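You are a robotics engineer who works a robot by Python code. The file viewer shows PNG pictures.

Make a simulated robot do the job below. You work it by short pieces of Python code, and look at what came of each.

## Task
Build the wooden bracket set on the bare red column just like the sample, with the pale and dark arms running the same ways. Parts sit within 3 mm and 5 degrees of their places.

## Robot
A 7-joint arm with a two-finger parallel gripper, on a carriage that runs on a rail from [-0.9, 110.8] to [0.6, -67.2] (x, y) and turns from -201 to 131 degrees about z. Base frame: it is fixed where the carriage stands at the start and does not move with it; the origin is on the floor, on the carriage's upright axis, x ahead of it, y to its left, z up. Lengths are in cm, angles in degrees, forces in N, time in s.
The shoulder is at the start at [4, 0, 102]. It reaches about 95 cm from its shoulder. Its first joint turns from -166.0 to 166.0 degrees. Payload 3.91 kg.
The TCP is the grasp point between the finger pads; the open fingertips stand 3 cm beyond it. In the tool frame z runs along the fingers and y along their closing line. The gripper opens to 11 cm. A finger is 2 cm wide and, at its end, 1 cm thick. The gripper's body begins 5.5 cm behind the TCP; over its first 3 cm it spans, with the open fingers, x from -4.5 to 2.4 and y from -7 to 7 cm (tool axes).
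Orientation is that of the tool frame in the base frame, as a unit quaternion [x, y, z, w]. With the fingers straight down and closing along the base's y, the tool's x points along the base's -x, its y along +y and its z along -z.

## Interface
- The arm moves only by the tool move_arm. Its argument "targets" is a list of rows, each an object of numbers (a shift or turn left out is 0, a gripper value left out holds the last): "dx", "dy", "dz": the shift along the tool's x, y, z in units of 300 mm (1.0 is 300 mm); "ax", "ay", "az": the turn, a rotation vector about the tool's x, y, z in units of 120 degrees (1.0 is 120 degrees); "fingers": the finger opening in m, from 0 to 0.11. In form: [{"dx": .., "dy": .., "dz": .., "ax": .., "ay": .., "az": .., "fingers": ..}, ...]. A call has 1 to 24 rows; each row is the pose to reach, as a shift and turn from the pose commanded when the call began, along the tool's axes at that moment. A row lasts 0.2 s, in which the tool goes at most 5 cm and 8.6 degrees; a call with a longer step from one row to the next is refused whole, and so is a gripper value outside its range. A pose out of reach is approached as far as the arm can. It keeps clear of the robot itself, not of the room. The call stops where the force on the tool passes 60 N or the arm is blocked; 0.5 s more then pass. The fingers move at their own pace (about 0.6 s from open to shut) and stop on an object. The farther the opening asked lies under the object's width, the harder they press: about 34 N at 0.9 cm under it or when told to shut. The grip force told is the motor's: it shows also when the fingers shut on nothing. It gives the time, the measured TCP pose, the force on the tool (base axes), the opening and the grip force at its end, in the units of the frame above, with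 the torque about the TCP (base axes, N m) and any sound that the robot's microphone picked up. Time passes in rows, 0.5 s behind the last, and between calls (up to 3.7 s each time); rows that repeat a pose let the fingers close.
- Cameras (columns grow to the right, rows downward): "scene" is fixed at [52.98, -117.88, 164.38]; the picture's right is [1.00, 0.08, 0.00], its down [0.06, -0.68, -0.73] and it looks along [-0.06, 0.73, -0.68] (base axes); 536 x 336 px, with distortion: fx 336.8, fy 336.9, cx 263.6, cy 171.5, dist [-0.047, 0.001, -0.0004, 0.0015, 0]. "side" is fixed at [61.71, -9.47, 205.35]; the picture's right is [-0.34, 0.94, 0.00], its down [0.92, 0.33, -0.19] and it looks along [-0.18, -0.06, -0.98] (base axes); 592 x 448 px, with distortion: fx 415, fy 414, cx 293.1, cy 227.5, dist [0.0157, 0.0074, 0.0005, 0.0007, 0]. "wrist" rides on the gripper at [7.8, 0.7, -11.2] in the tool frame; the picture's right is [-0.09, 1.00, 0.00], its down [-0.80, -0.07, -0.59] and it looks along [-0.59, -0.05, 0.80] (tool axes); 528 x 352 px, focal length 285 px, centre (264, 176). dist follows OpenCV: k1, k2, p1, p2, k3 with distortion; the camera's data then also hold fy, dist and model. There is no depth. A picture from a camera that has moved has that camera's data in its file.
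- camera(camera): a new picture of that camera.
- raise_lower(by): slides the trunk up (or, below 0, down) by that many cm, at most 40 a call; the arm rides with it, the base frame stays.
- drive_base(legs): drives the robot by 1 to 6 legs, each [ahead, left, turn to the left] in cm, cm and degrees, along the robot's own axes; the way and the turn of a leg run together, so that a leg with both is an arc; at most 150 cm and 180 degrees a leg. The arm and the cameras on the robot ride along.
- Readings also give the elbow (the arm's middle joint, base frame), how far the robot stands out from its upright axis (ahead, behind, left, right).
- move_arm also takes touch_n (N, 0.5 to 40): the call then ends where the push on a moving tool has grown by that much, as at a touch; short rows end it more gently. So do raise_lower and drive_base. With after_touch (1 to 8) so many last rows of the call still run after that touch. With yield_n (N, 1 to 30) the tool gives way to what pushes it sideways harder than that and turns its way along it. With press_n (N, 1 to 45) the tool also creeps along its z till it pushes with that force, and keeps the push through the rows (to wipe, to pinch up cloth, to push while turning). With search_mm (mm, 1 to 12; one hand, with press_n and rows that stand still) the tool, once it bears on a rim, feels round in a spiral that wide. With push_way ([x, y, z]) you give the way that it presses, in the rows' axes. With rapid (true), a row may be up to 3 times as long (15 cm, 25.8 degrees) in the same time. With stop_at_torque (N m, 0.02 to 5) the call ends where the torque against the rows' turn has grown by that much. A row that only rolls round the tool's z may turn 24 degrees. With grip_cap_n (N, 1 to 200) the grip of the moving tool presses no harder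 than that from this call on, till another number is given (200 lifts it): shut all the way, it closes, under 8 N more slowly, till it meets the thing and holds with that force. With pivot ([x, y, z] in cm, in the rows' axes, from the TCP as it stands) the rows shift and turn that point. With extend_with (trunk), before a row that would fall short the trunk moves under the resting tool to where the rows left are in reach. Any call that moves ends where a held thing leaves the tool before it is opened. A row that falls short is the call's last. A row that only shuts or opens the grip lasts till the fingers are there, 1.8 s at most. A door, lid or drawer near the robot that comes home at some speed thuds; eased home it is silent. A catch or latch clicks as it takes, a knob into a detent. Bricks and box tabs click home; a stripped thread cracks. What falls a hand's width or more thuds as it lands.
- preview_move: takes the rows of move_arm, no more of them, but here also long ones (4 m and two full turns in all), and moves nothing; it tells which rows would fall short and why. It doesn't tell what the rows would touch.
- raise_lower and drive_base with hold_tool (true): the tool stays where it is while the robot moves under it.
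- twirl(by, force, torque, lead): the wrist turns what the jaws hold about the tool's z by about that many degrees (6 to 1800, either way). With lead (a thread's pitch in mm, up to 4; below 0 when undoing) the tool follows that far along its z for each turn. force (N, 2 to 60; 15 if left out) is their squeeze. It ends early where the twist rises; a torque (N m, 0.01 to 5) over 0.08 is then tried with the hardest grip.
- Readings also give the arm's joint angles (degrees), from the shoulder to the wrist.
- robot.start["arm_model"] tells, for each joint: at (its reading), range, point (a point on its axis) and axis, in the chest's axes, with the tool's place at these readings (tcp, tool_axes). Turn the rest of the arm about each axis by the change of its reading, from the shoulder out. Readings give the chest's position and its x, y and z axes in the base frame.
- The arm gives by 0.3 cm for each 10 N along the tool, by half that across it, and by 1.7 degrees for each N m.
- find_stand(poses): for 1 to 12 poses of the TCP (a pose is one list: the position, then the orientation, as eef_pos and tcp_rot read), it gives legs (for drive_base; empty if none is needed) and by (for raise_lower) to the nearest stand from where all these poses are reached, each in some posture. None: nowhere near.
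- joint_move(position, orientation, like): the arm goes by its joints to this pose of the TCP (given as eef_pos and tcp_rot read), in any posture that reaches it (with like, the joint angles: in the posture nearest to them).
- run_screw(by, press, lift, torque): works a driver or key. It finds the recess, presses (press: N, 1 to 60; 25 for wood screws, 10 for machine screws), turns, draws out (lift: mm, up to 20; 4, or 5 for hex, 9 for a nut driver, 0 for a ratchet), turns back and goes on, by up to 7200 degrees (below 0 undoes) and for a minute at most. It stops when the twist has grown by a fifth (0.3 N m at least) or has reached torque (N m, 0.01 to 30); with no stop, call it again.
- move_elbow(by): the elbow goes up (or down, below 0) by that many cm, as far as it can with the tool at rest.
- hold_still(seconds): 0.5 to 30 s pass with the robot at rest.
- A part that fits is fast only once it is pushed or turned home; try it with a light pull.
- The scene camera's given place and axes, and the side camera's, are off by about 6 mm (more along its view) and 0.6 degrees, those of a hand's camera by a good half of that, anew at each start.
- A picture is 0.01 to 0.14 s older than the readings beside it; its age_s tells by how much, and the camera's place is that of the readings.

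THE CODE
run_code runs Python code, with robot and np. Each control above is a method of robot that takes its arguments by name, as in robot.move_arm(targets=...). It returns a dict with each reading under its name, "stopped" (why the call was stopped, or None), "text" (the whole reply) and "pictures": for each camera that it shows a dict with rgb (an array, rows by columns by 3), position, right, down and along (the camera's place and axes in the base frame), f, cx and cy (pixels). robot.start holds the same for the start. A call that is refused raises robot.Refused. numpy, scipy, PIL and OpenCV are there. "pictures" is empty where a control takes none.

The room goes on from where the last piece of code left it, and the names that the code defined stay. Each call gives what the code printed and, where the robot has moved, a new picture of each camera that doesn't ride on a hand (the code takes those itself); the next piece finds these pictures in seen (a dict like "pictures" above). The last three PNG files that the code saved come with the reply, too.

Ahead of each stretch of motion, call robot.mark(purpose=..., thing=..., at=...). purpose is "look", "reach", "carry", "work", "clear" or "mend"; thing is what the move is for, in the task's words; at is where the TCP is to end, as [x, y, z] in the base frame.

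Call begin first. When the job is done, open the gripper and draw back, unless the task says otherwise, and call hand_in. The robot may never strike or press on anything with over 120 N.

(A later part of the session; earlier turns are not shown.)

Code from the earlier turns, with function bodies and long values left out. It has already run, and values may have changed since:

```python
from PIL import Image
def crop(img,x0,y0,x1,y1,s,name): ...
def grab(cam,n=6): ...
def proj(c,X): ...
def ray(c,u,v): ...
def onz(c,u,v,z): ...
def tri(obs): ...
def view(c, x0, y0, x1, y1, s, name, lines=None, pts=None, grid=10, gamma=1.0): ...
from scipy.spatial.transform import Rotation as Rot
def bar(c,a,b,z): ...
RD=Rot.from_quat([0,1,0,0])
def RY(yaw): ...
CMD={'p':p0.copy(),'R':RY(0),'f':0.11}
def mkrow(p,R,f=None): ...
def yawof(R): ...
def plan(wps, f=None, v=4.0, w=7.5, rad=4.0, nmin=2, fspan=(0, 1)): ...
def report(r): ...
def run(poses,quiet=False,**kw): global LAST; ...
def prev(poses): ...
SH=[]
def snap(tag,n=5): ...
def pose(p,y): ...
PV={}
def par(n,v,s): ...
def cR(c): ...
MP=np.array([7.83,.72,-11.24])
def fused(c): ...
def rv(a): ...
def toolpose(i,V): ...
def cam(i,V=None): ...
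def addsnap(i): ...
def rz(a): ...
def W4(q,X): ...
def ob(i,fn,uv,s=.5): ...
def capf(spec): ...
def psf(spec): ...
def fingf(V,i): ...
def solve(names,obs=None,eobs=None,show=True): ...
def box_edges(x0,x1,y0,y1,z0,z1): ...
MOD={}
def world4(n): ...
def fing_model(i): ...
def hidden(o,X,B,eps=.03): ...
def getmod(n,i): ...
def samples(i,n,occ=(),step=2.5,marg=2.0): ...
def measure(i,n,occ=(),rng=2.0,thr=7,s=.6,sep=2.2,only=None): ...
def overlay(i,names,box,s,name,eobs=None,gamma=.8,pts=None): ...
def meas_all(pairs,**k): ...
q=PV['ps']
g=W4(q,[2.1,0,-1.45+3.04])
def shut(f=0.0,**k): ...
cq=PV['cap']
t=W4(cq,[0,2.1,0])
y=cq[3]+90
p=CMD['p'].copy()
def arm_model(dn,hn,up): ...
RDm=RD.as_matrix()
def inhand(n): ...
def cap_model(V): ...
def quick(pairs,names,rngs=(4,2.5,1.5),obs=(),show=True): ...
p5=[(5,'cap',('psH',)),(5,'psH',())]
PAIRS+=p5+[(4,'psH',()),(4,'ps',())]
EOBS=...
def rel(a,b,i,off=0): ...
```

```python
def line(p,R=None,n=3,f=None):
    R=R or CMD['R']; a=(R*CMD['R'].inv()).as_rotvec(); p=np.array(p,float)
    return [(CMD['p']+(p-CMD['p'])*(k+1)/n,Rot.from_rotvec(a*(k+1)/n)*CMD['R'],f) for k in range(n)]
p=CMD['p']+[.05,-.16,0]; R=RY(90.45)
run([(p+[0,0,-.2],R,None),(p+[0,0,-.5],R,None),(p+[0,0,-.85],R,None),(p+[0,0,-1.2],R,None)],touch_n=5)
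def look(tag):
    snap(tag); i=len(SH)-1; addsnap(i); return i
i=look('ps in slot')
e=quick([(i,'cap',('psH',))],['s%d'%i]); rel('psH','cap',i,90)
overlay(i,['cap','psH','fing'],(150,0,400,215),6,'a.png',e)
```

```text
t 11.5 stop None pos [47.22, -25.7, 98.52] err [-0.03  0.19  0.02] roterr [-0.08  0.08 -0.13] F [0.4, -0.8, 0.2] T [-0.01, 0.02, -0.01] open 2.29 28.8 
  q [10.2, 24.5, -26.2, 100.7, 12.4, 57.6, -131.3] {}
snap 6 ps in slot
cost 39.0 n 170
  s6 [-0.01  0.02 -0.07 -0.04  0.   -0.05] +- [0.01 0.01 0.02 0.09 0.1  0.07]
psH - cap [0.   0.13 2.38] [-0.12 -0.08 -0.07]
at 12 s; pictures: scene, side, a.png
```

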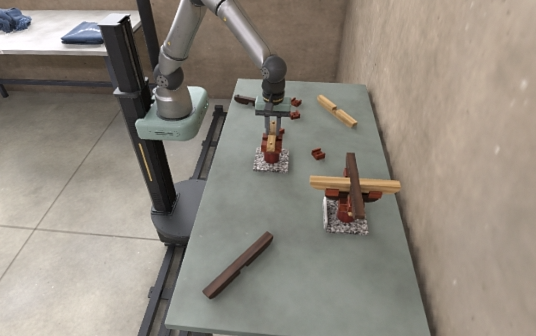

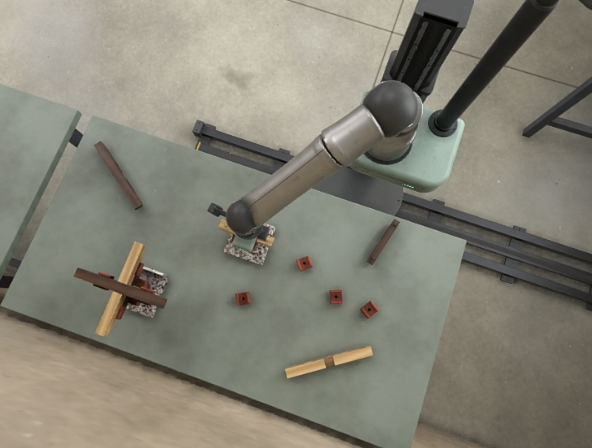

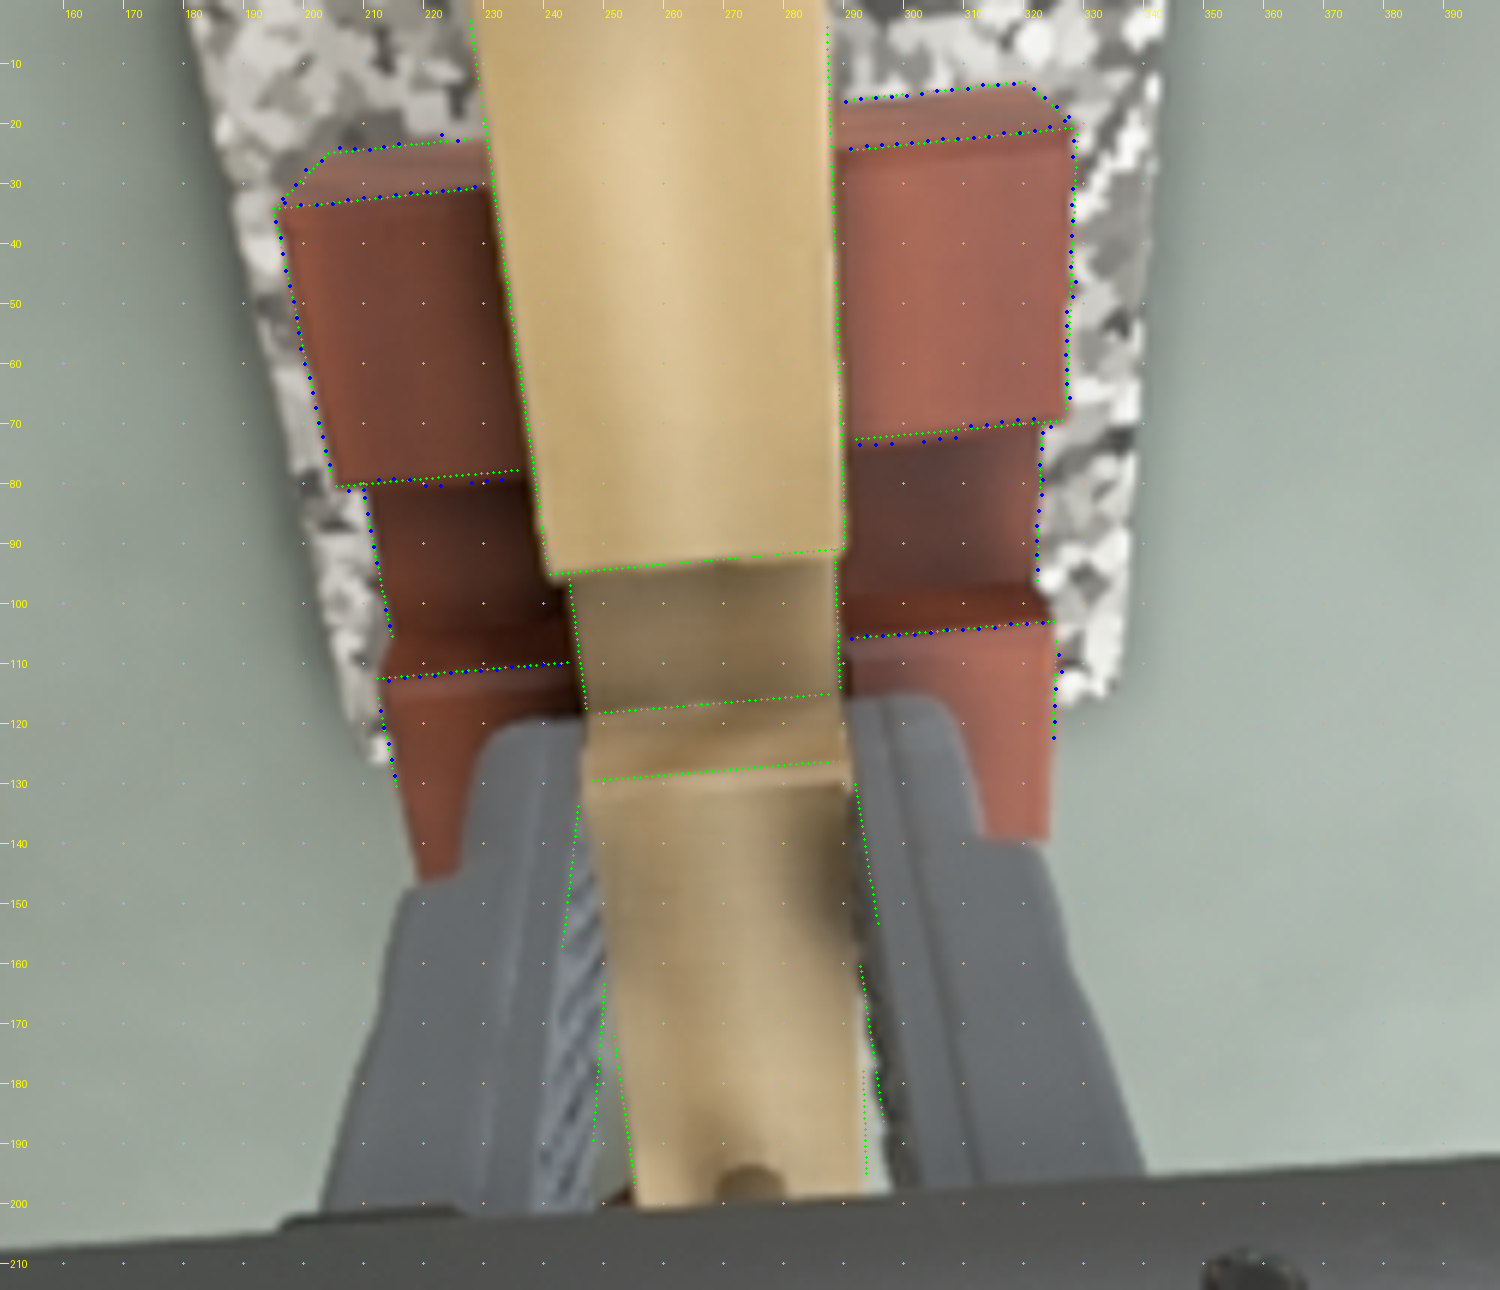

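```python
p=CMD['p']+[0,-.13,0]
run([(p+[0,0,-.2],CMD['R'],None),(p+[0,0,-.42],CMD['R'],None)],touch_n=5)
i=look('ps in slot')
e=quick([(i,'cap',('psH',))],['s%d'%i]); rel('psH','cap',i,90)
```

```text
t 12.2 stop None pos [47.27, -25.99, 98.18] err [0.02 0.03 0.1 ] roterr [-0.08  0.08 -0.13] F [0.5, 1.0, -0.5] T [0.02, 0.0, 0.0] open 2.29 28.6 
  q [10.6, 25.0, -26.1, 100.6, 12.6, 57.3, -131.7] {}
snap 7 ps in slot
cost 24.8 n 150
  s7 [ 0.   -0.   -0.07 -0.03 -0.01  0.01] +- [0.01 0.01 0.02 0.09 0.1  0.07]
psH - cap [ 0.01 -0.14  2.07] [-0.12 -0.13 -0.06]
at 12 s; pictures: scene, side
```

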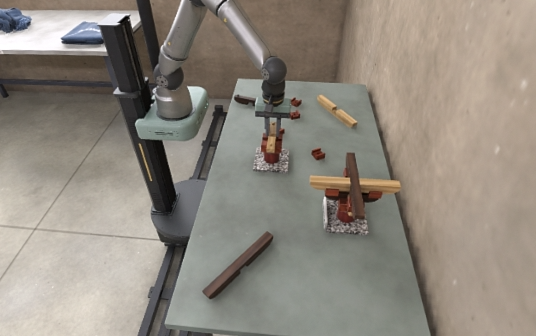

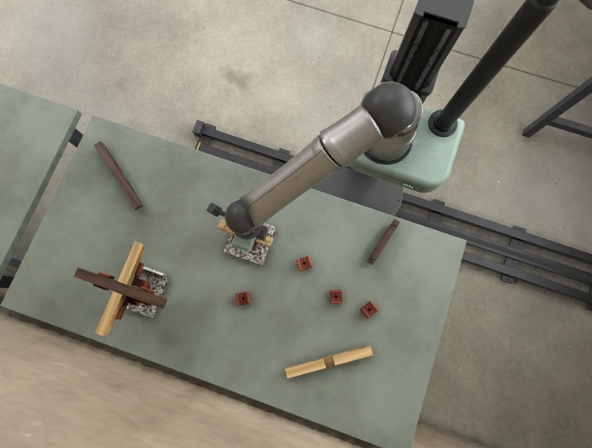

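```python
p=CMD['p']+[0,.12,0]
r=run([(p+[0,0,-.08],CMD['R'],None),(p+[0,0,-.2],CMD['R'],None),(p+[0,0,-.32],CMD['R'],None),(p+[0,0,-.44],CMD['R'],None)],touch_n=5)
i=look('ps seated')
e=quick([(i,'cap',('psH',))],['s%d'%i]); rel('psH','cap',i,90)
overlay(i,['cap','psH','fing'],(150,0,400,215),6,'a.png',e)
```

```text
t 13.2 stop None pos [47.24, -25.9, 97.81] err [-0.01 -0.    0.17] roterr [-0.08  0.08 -0.13] F [-0.6, 0.1, 4.2] T [0.05, 0.06, -0.01] open 2.29 28.4 
  q [10.6, 25.1, -25.9, 100.9, 12.7, 56.9, -131.7] {}
snap 8 ps seated
cost 32.1 n 156
  s8 [ 0.01  0.08 -0.   -0.04 -0.02 -0.  ] +- [0.01 0.01 0.02 0.09 0.1  0.07]
psH - cap [ 0.02 -0.02  1.8 ] [-0.1  -0.1  -0.05]
at 13 s; pictures: scene, side, a.png
```

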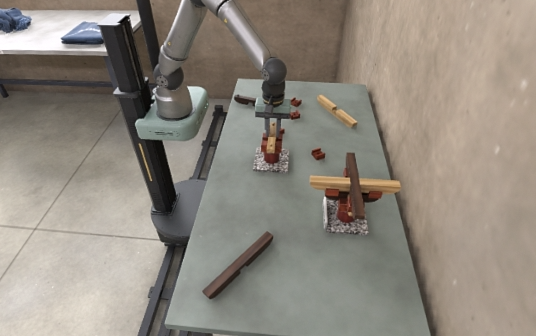

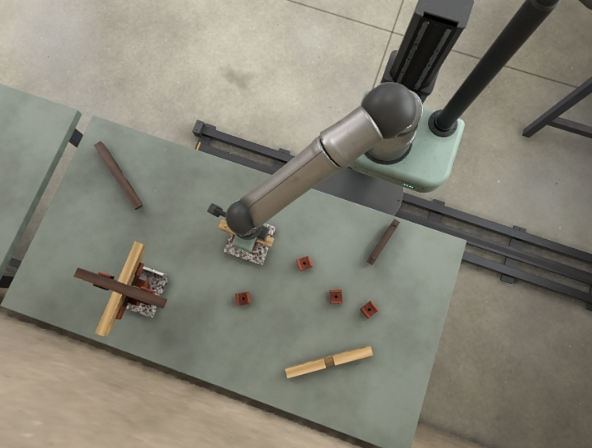

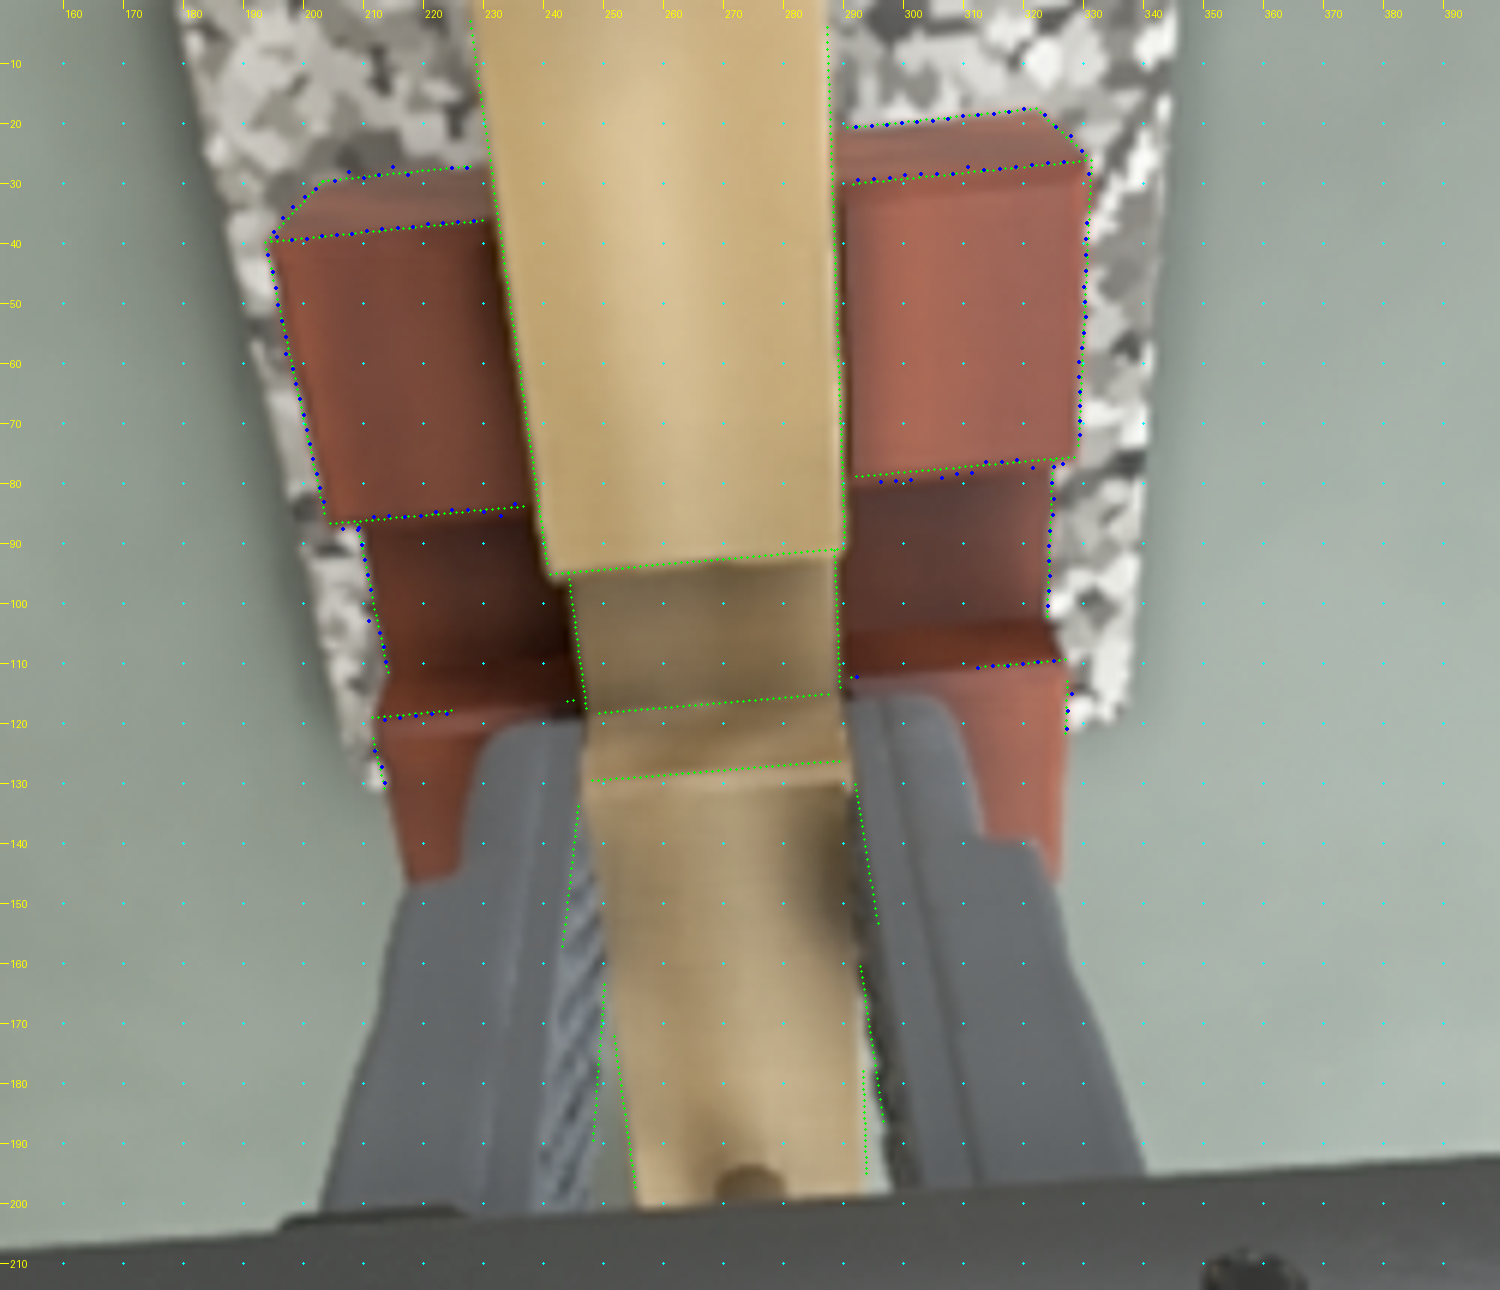

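```python
cs,cc=cam('side'),cam('scene')
for n,a,b,dims,up in [('ds',(396.8,220),(368.7,262.8),[7.5,.9,1.26],False),('pl',(371.4,349.9),(285.4,373.2),[12,1.2,1.26],True),('dl',(97,142.7),(138,206),[12,1.2,1.26],False)]:
    m,l,an=bar(cs,a,b,87.85); print(n,m,l,an)
    par(n,[*m,an],[1,1,.06,4]); par(n+'d',dims,[.2,.08,.08]); par(n+'h',3.0,.1); MOD[n]=(arm_model(n+'d',n+'h',up),world4(n))
pf=[(i,n,()) for i in('scene','side') for n in('ds','pl','dl')]
e=quick(pf+[(i,n,('cap','ps')) for i in('scene','side') for n in('cap','ps')],['scene','side','ds','pl','dl','dsd','pld','dld','dsh','plh','dlh'],rngs=(2.5,2,1.5))
overlay('scene',['ds','pl','dl','ps','cap'],(190,80,420,310),6,'a.png',e)
overlay('side',['ds','pl','dl','ps','cap'],(80,130,410,390),4.5,'b.png',e)
```

```text
ds [35.3   8.77 87.85] 15.103655955434999 -14.916505064939173
pl [71.84  4.67 87.85] 24.1597847362539 -55.8524462081334
dl [ 42.36 -71.17  87.85] 23.82175295322076 54.420815687663065
cost 46.2 n 439
  scene [ 0.05 -0.07 -0.08 -0.22 -0.07  0.68] +- [0.37 0.29 0.47 0.17 0.18 0.18]
  side [ 0.21  0.4  -0.09 -0.12  0.12 -0.03] +- [0.59 0.46 0.45 0.24 0.3  0.16]
  ds [ 35.36   8.74  87.85 -14.63] +- [0.19 0.18 0.06 0.45]
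  pl [ 71.84   4.7   87.85 -55.94] +- [0.17 0.18 0.06 0.24]
  dl [ 42.41 -71.29  87.85  53.98] +- [0.11 0.14 0.06 0.23]
  dsd [7.56 0.98 1.26] +- [0.09 0.03 0.08]
  pld [12.02  1.23  1.25] +- [0.08 0.03 0.06]
  dld [12.09  1.19  1.26] +- [0.08 0.02 0.08]
  dsh [2.98] +- [0.09]
  plh [2.99] +- [0.09]
  dlh [2.96] +- [0.08]
at 13 s; pictures: a.png, b.png
```

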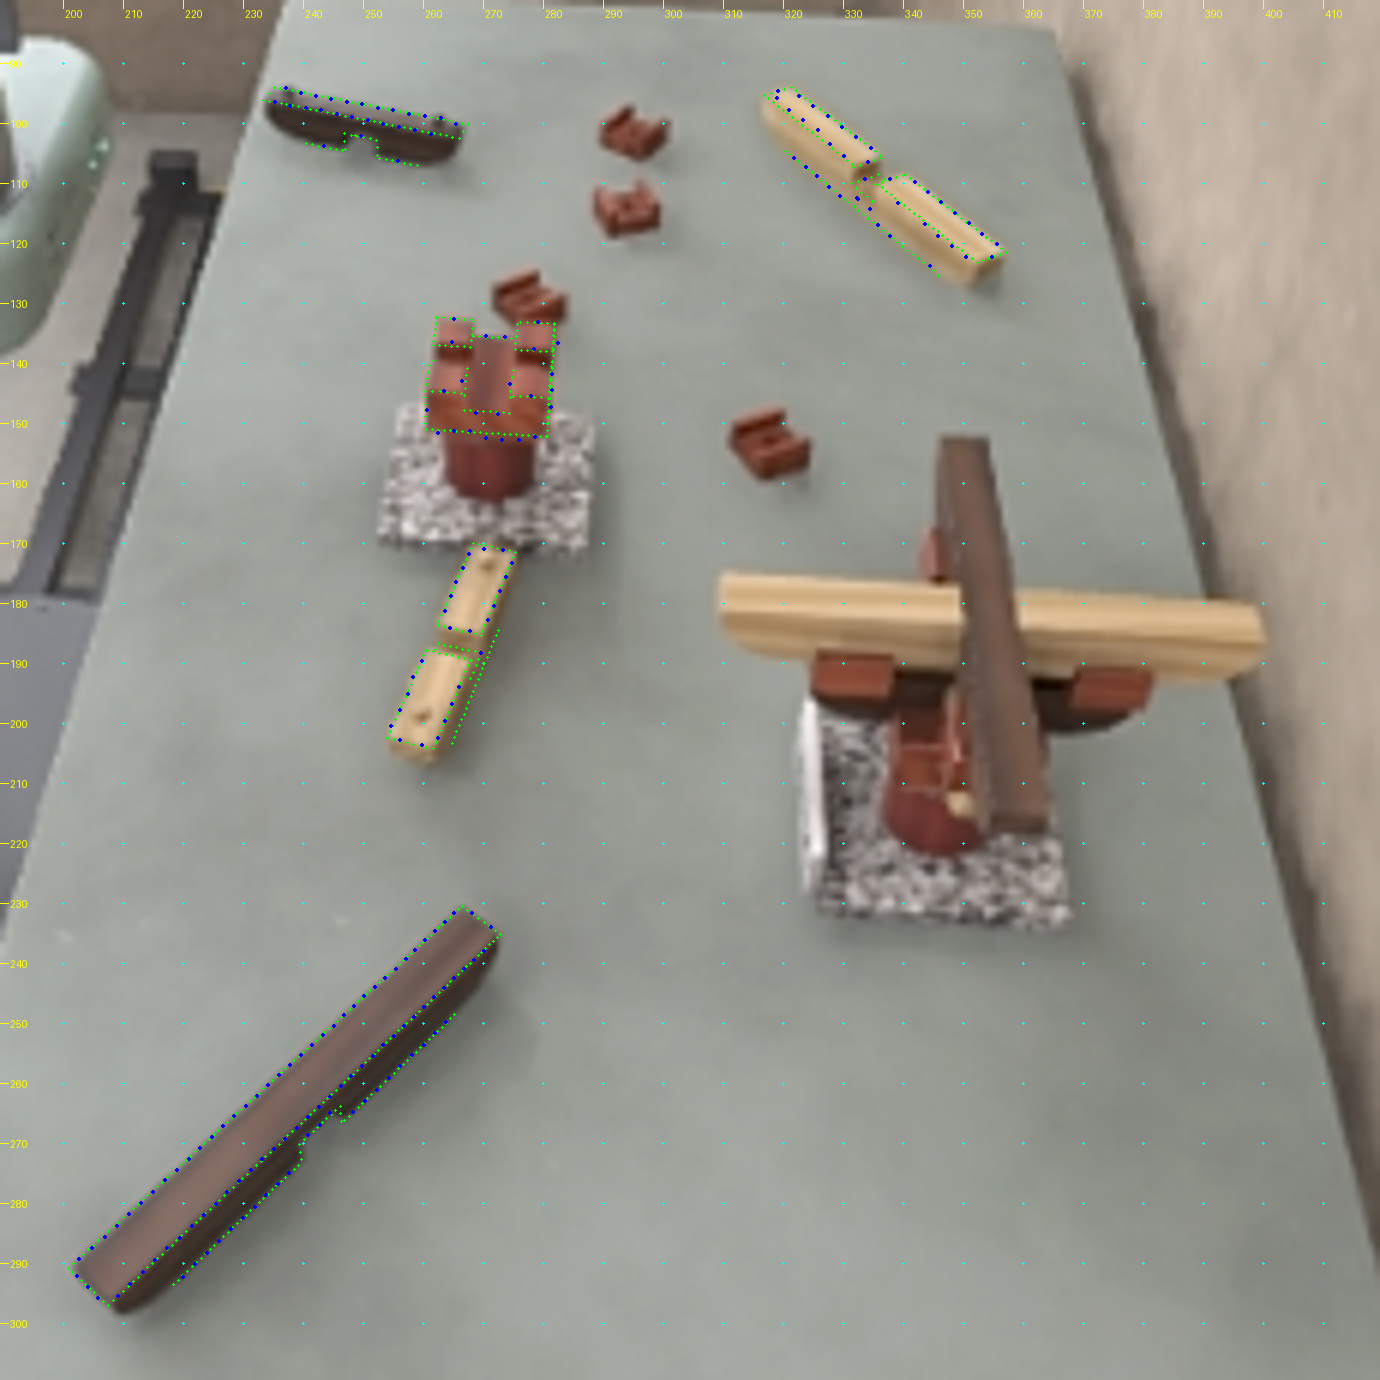

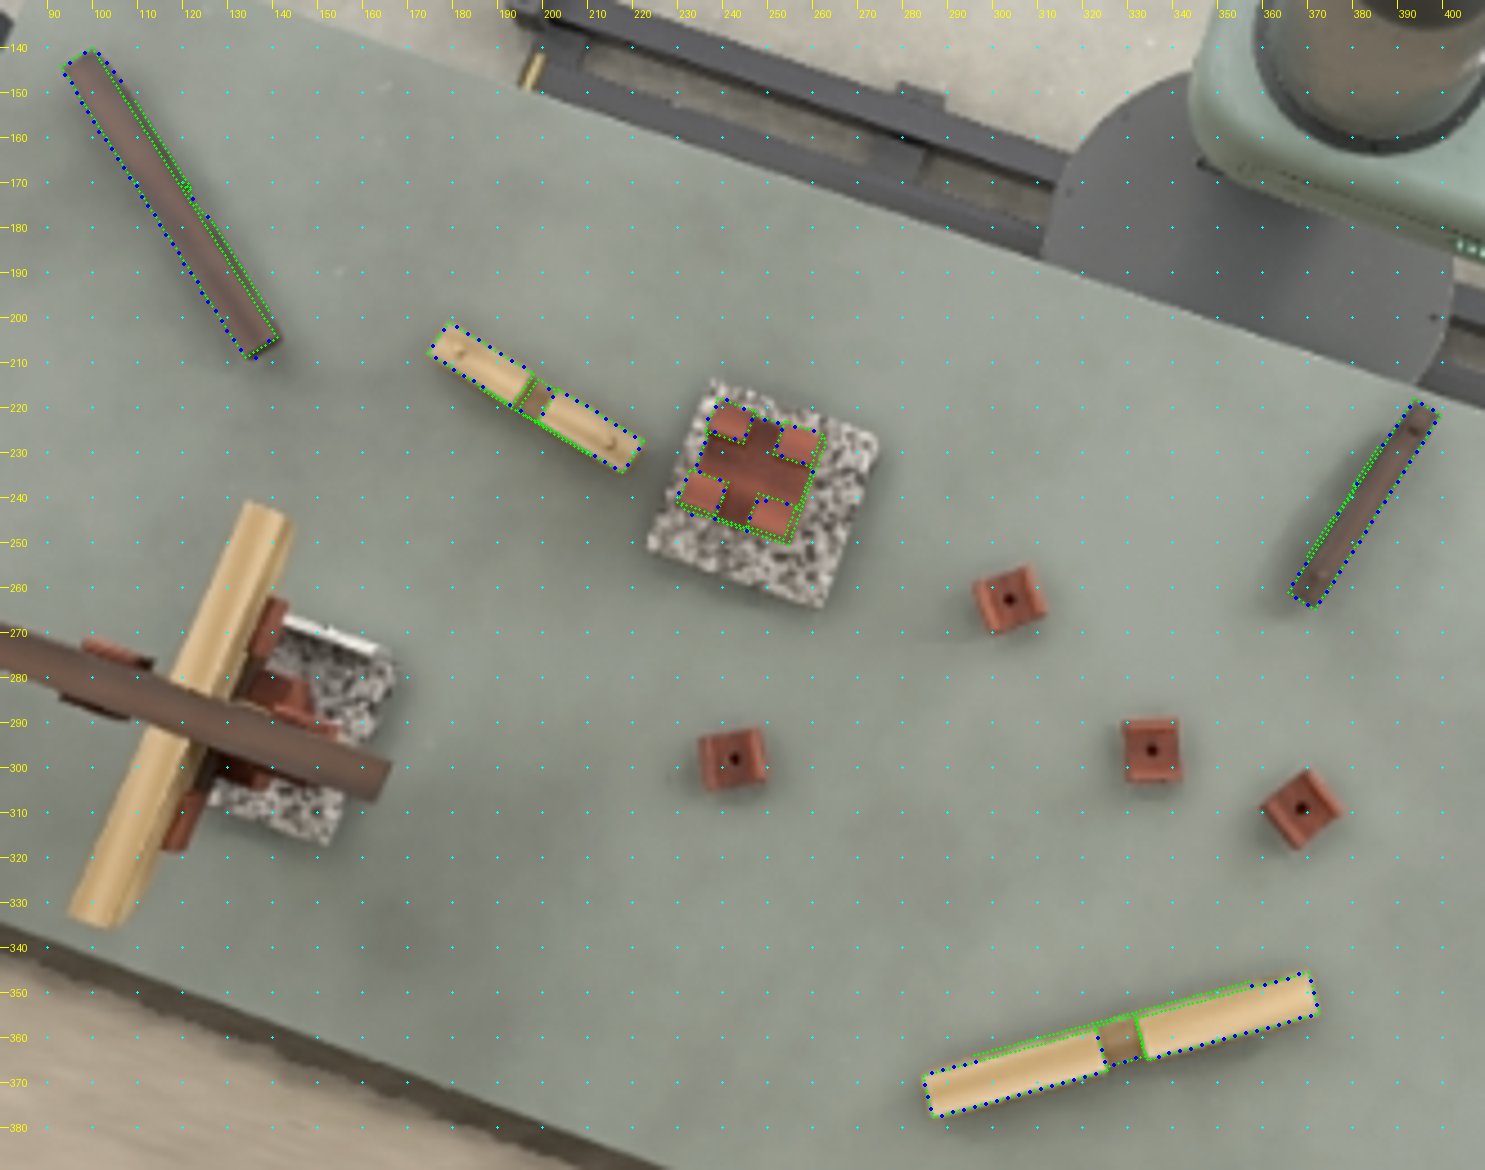

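```python
p=CMD['p'].copy()
robot.mark(purpose='clear',thing='short pale arm',at=[float(p[0]),float(p[1]),103.0])
run([(p,CMD['R'],0.04)])
q=PV['ds']; g=W4(q,[2.65,0,1.55])
robot.mark(purpose='reach',thing='short dark arm',at=list(map(float,g)))
run(plan([([p[0],p[1],105],CMD['R']),([g[0],g[1],101],RY(q[3])),([g[0],g[1],95],RY(q[3]))],f=0.042,rad=4))
i=look('above ds')
overlay(i,['ds','fing'],(100,0,450,215),4.5,'a.png')
```

```text
t 14.2 stop None pos [47.24, -25.9, 97.81] err [-0.01 -0.    0.17] roterr [-0.08  0.08 -0.13] F [0.1, 0.1, 0.2] T [0.02, -0.01, 0.02] open 4.01 0.1 
  q [10.6, 25.1, -25.9, 100.9, 12.7, 56.9, -131.6] {}
t 18.4 stop None pos [38.1, 8.25, 94.76] err [ 0.17  0.18 -0.24] roterr [-0.13 -0.1  -0.08] F [-0.1, 0.2, 0.2] T [0.02, 0.02, 0.0] open 4.01 0.0 
  q [-27.2, 6.4, -14.1, 131.3, 2.1, 42.4, 26.4] {}
snap 9 above ds
at 18 s; pictures: scene, side, a.png
```

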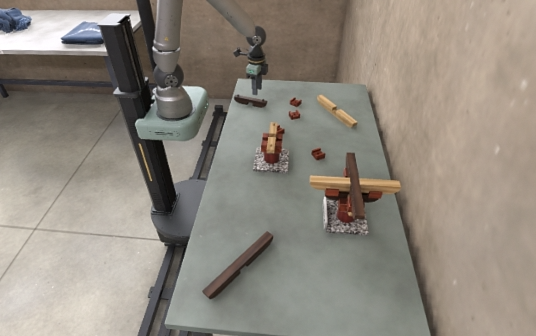

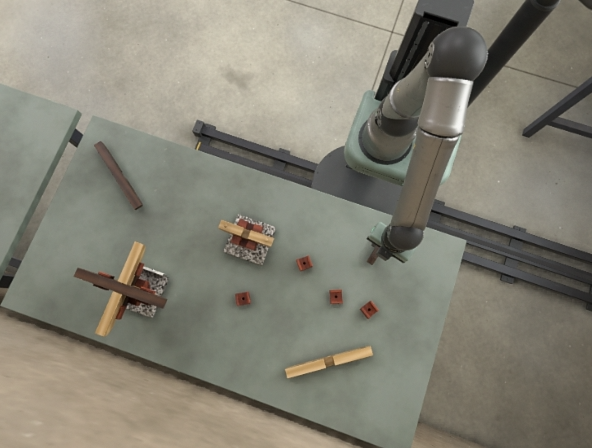

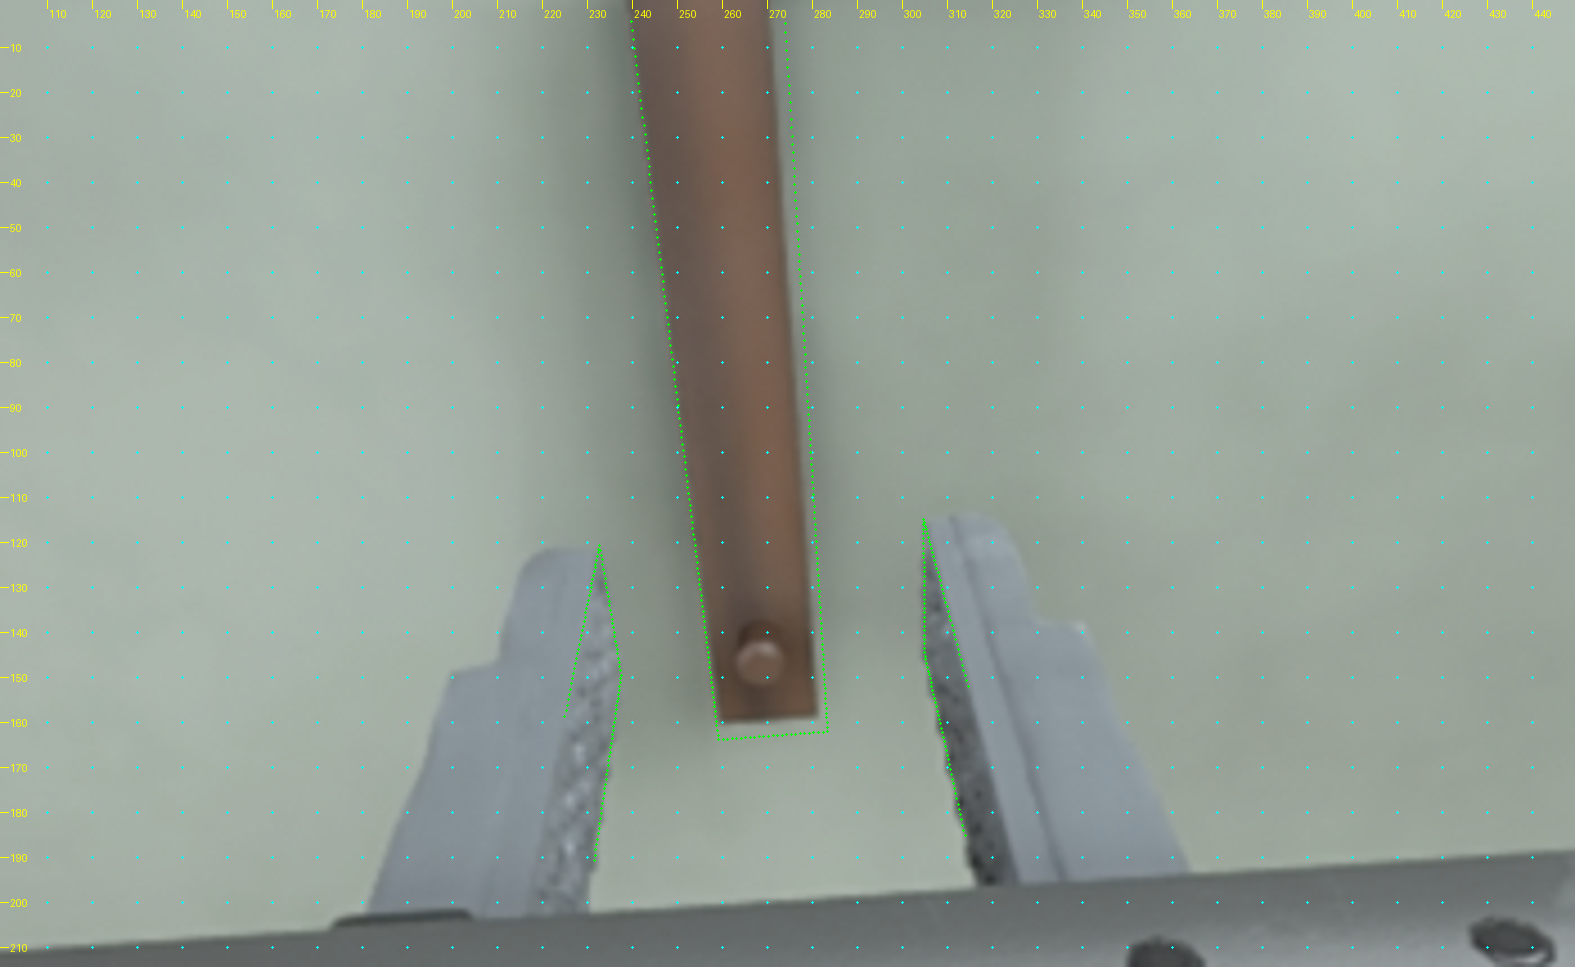

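```python
par('dsd',[7.53,.9,1.26],[.01,.02,.01]); par('peg',[5.82,.7],[.05,.1])
def pegf(n,s=1,top=True):
    def f(V,i):
        p,R=MOD[n][1](V,i); return p+np.array([[s*V['peg'][0],0,V['peg'][1] if top else 0]])@R.T
    return f
o9=[(9,pegf('ds'),np.array([[268.3,147]]),.5)]
solve(['ds'],obs=o9,eobs=[],show=False)
e=quick([(9,'ds',())],['ds','dsd','peg'],obs=o9,rngs=(3,2,1.5))
q=PV['ds']; g=W4(q,[2.6,0,1.55]); print(g)
robot.mark(purpose='reach',thing='short dark arm',at=list(map(float,g)))
g2=g+[-.08,-.1,.08]
run(plan([(g2+[0,0,2.5],RY(q[3])),(g2,RY(q[3]))],f=0.034,v=2.5,rad=2))
i=look('at ds')
overlay(i,['ds','fing'],(150,0,400,215),6,'a.png',pts=pegf('ds')(PV,i))
tp,tR=toolpose(i,PV); print((q[:3]-tp)@tR@RDm.T)
```

```text
cost 5.9 n 151
  ds [ 35.07   8.72  87.85 -14.38] +- [0.04 0.01 0.06 0.08]
  dsd [7.53 0.89 1.26] +- [0.01 0.01 0.01]
  peg [5.84 0.76] +- [0.04 0.08]
[37.59  8.08 89.4 ]
t 20.0 stop None pos [37.49, 8.02, 89.56] err [-0.02  0.04  0.08] roterr [-0.11  0.01  0.13] F [0.2, 0.2, 0.2] T [0.02, 0.01, 0.0] open 3.34 0.2 
  q [-29.0, 12.9, -16.6, 134.8, 6.5, 33.0, 21.6] {}
snap 10 at ds
[-2.52  0.06 -1.7 ]
at 20 s; pictures: scene, side, a.png
```

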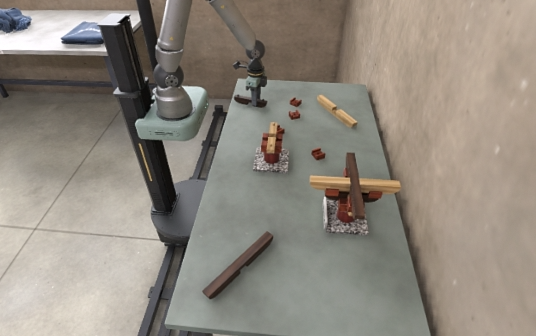

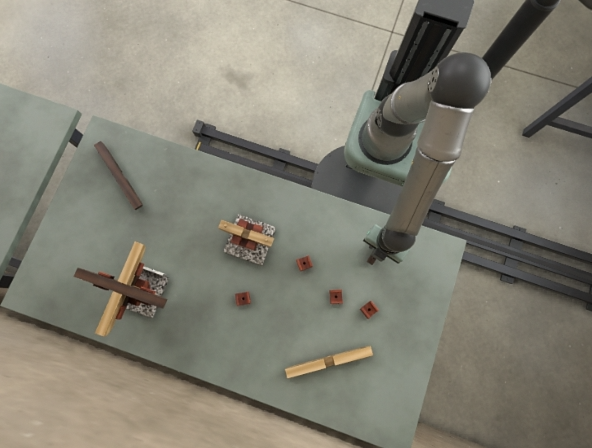

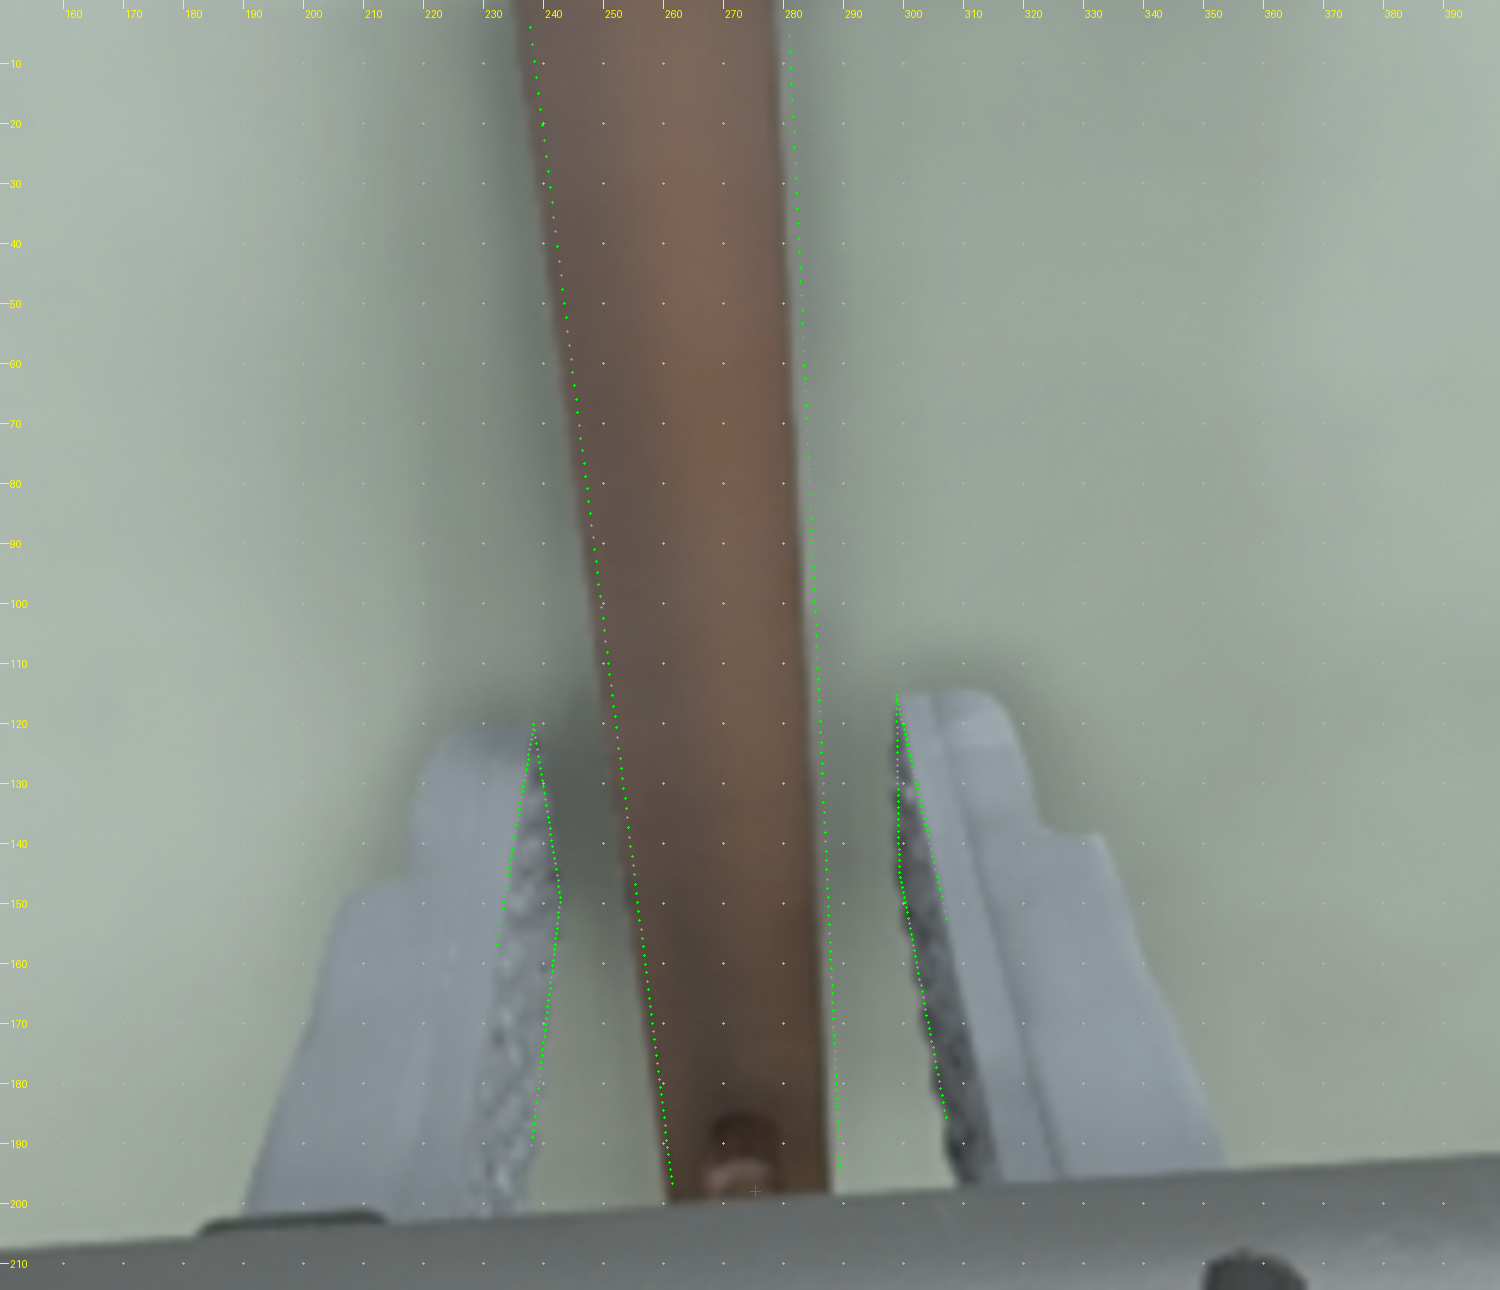

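```python
shut(0.0)
i=look('ds gripped')
cq=PV['cap']; t=W4(cq,[2.52,0,0]); y=cq[3]
robot.mark(purpose='carry',thing='short dark arm',at=[float(t[0]),float(t[1]),98.05])
p=CMD['p'].copy()
run(plan([([p[0],p[1],100],RY(-12)),([t[0],t[1]+9,104],RY(y)),([t[0],t[1],104],RY(y)),([t[0],t[1],101.65],RY(y))],v=4,rad=6))
i=look('ds hover')
par('dsH',[-2.52,0,-1.7,0,0,0],[.2,.02,.08,.3,.3,.5]); MOD['dsH']=(MOD['ds'][0],inhand('dsH'))
par('psP',[cq[0]+.02,cq[1]-.02,cq[2]+1.8,cq[3]+90],[.04,.1,.02,.3]); MOD['psP']=(MOD['ps'][0],world4('psP'))
overlay(i,['dsH','cap','psP','fing'],(100,0,440,215),4.5,'a.png',pts=pegf('dsH')(PV,i))
ims=[]
for k in (5,i-1,i):
    view(SH[k],255,175,295,205,13,'t.png',gamma=.6,grid=5); ims.append(np.array(Image.open('t.png')))
Image.fromarray(np.hstack(ims)).save('b.png')
import os; os.remove('t.png')
```

```text
t 21.2 stop None pos [37.49, 8.02, 89.56] err [-0.02  0.04  0.08] roterr [-0.11  0.01  0.13] F [0.2, -0.8, -0.9] T [0.0, 0.01, 0.01] open 1.72 29.3 
  q [-29.0, 12.9, -16.6, 134.8, 6.6, 33.0, 21.6] {}
snap 11 ds gripped
t 24.7 stop None pos [49.7, -27.69, 101.54] err [-0.06  0.06 -0.11] roterr [-0.11 -0.    0.17] F [0.8, -0.1, -0.3] T [0.04, 0.0, 0.02] open 1.72 29.8 
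  q [9.0, 27.9, -30.5, 91.4, 15.2, 64.9, -43.5] {}
snap 12 ds hover
at 25 s; pictures: scene, side, a.png, b.png
```

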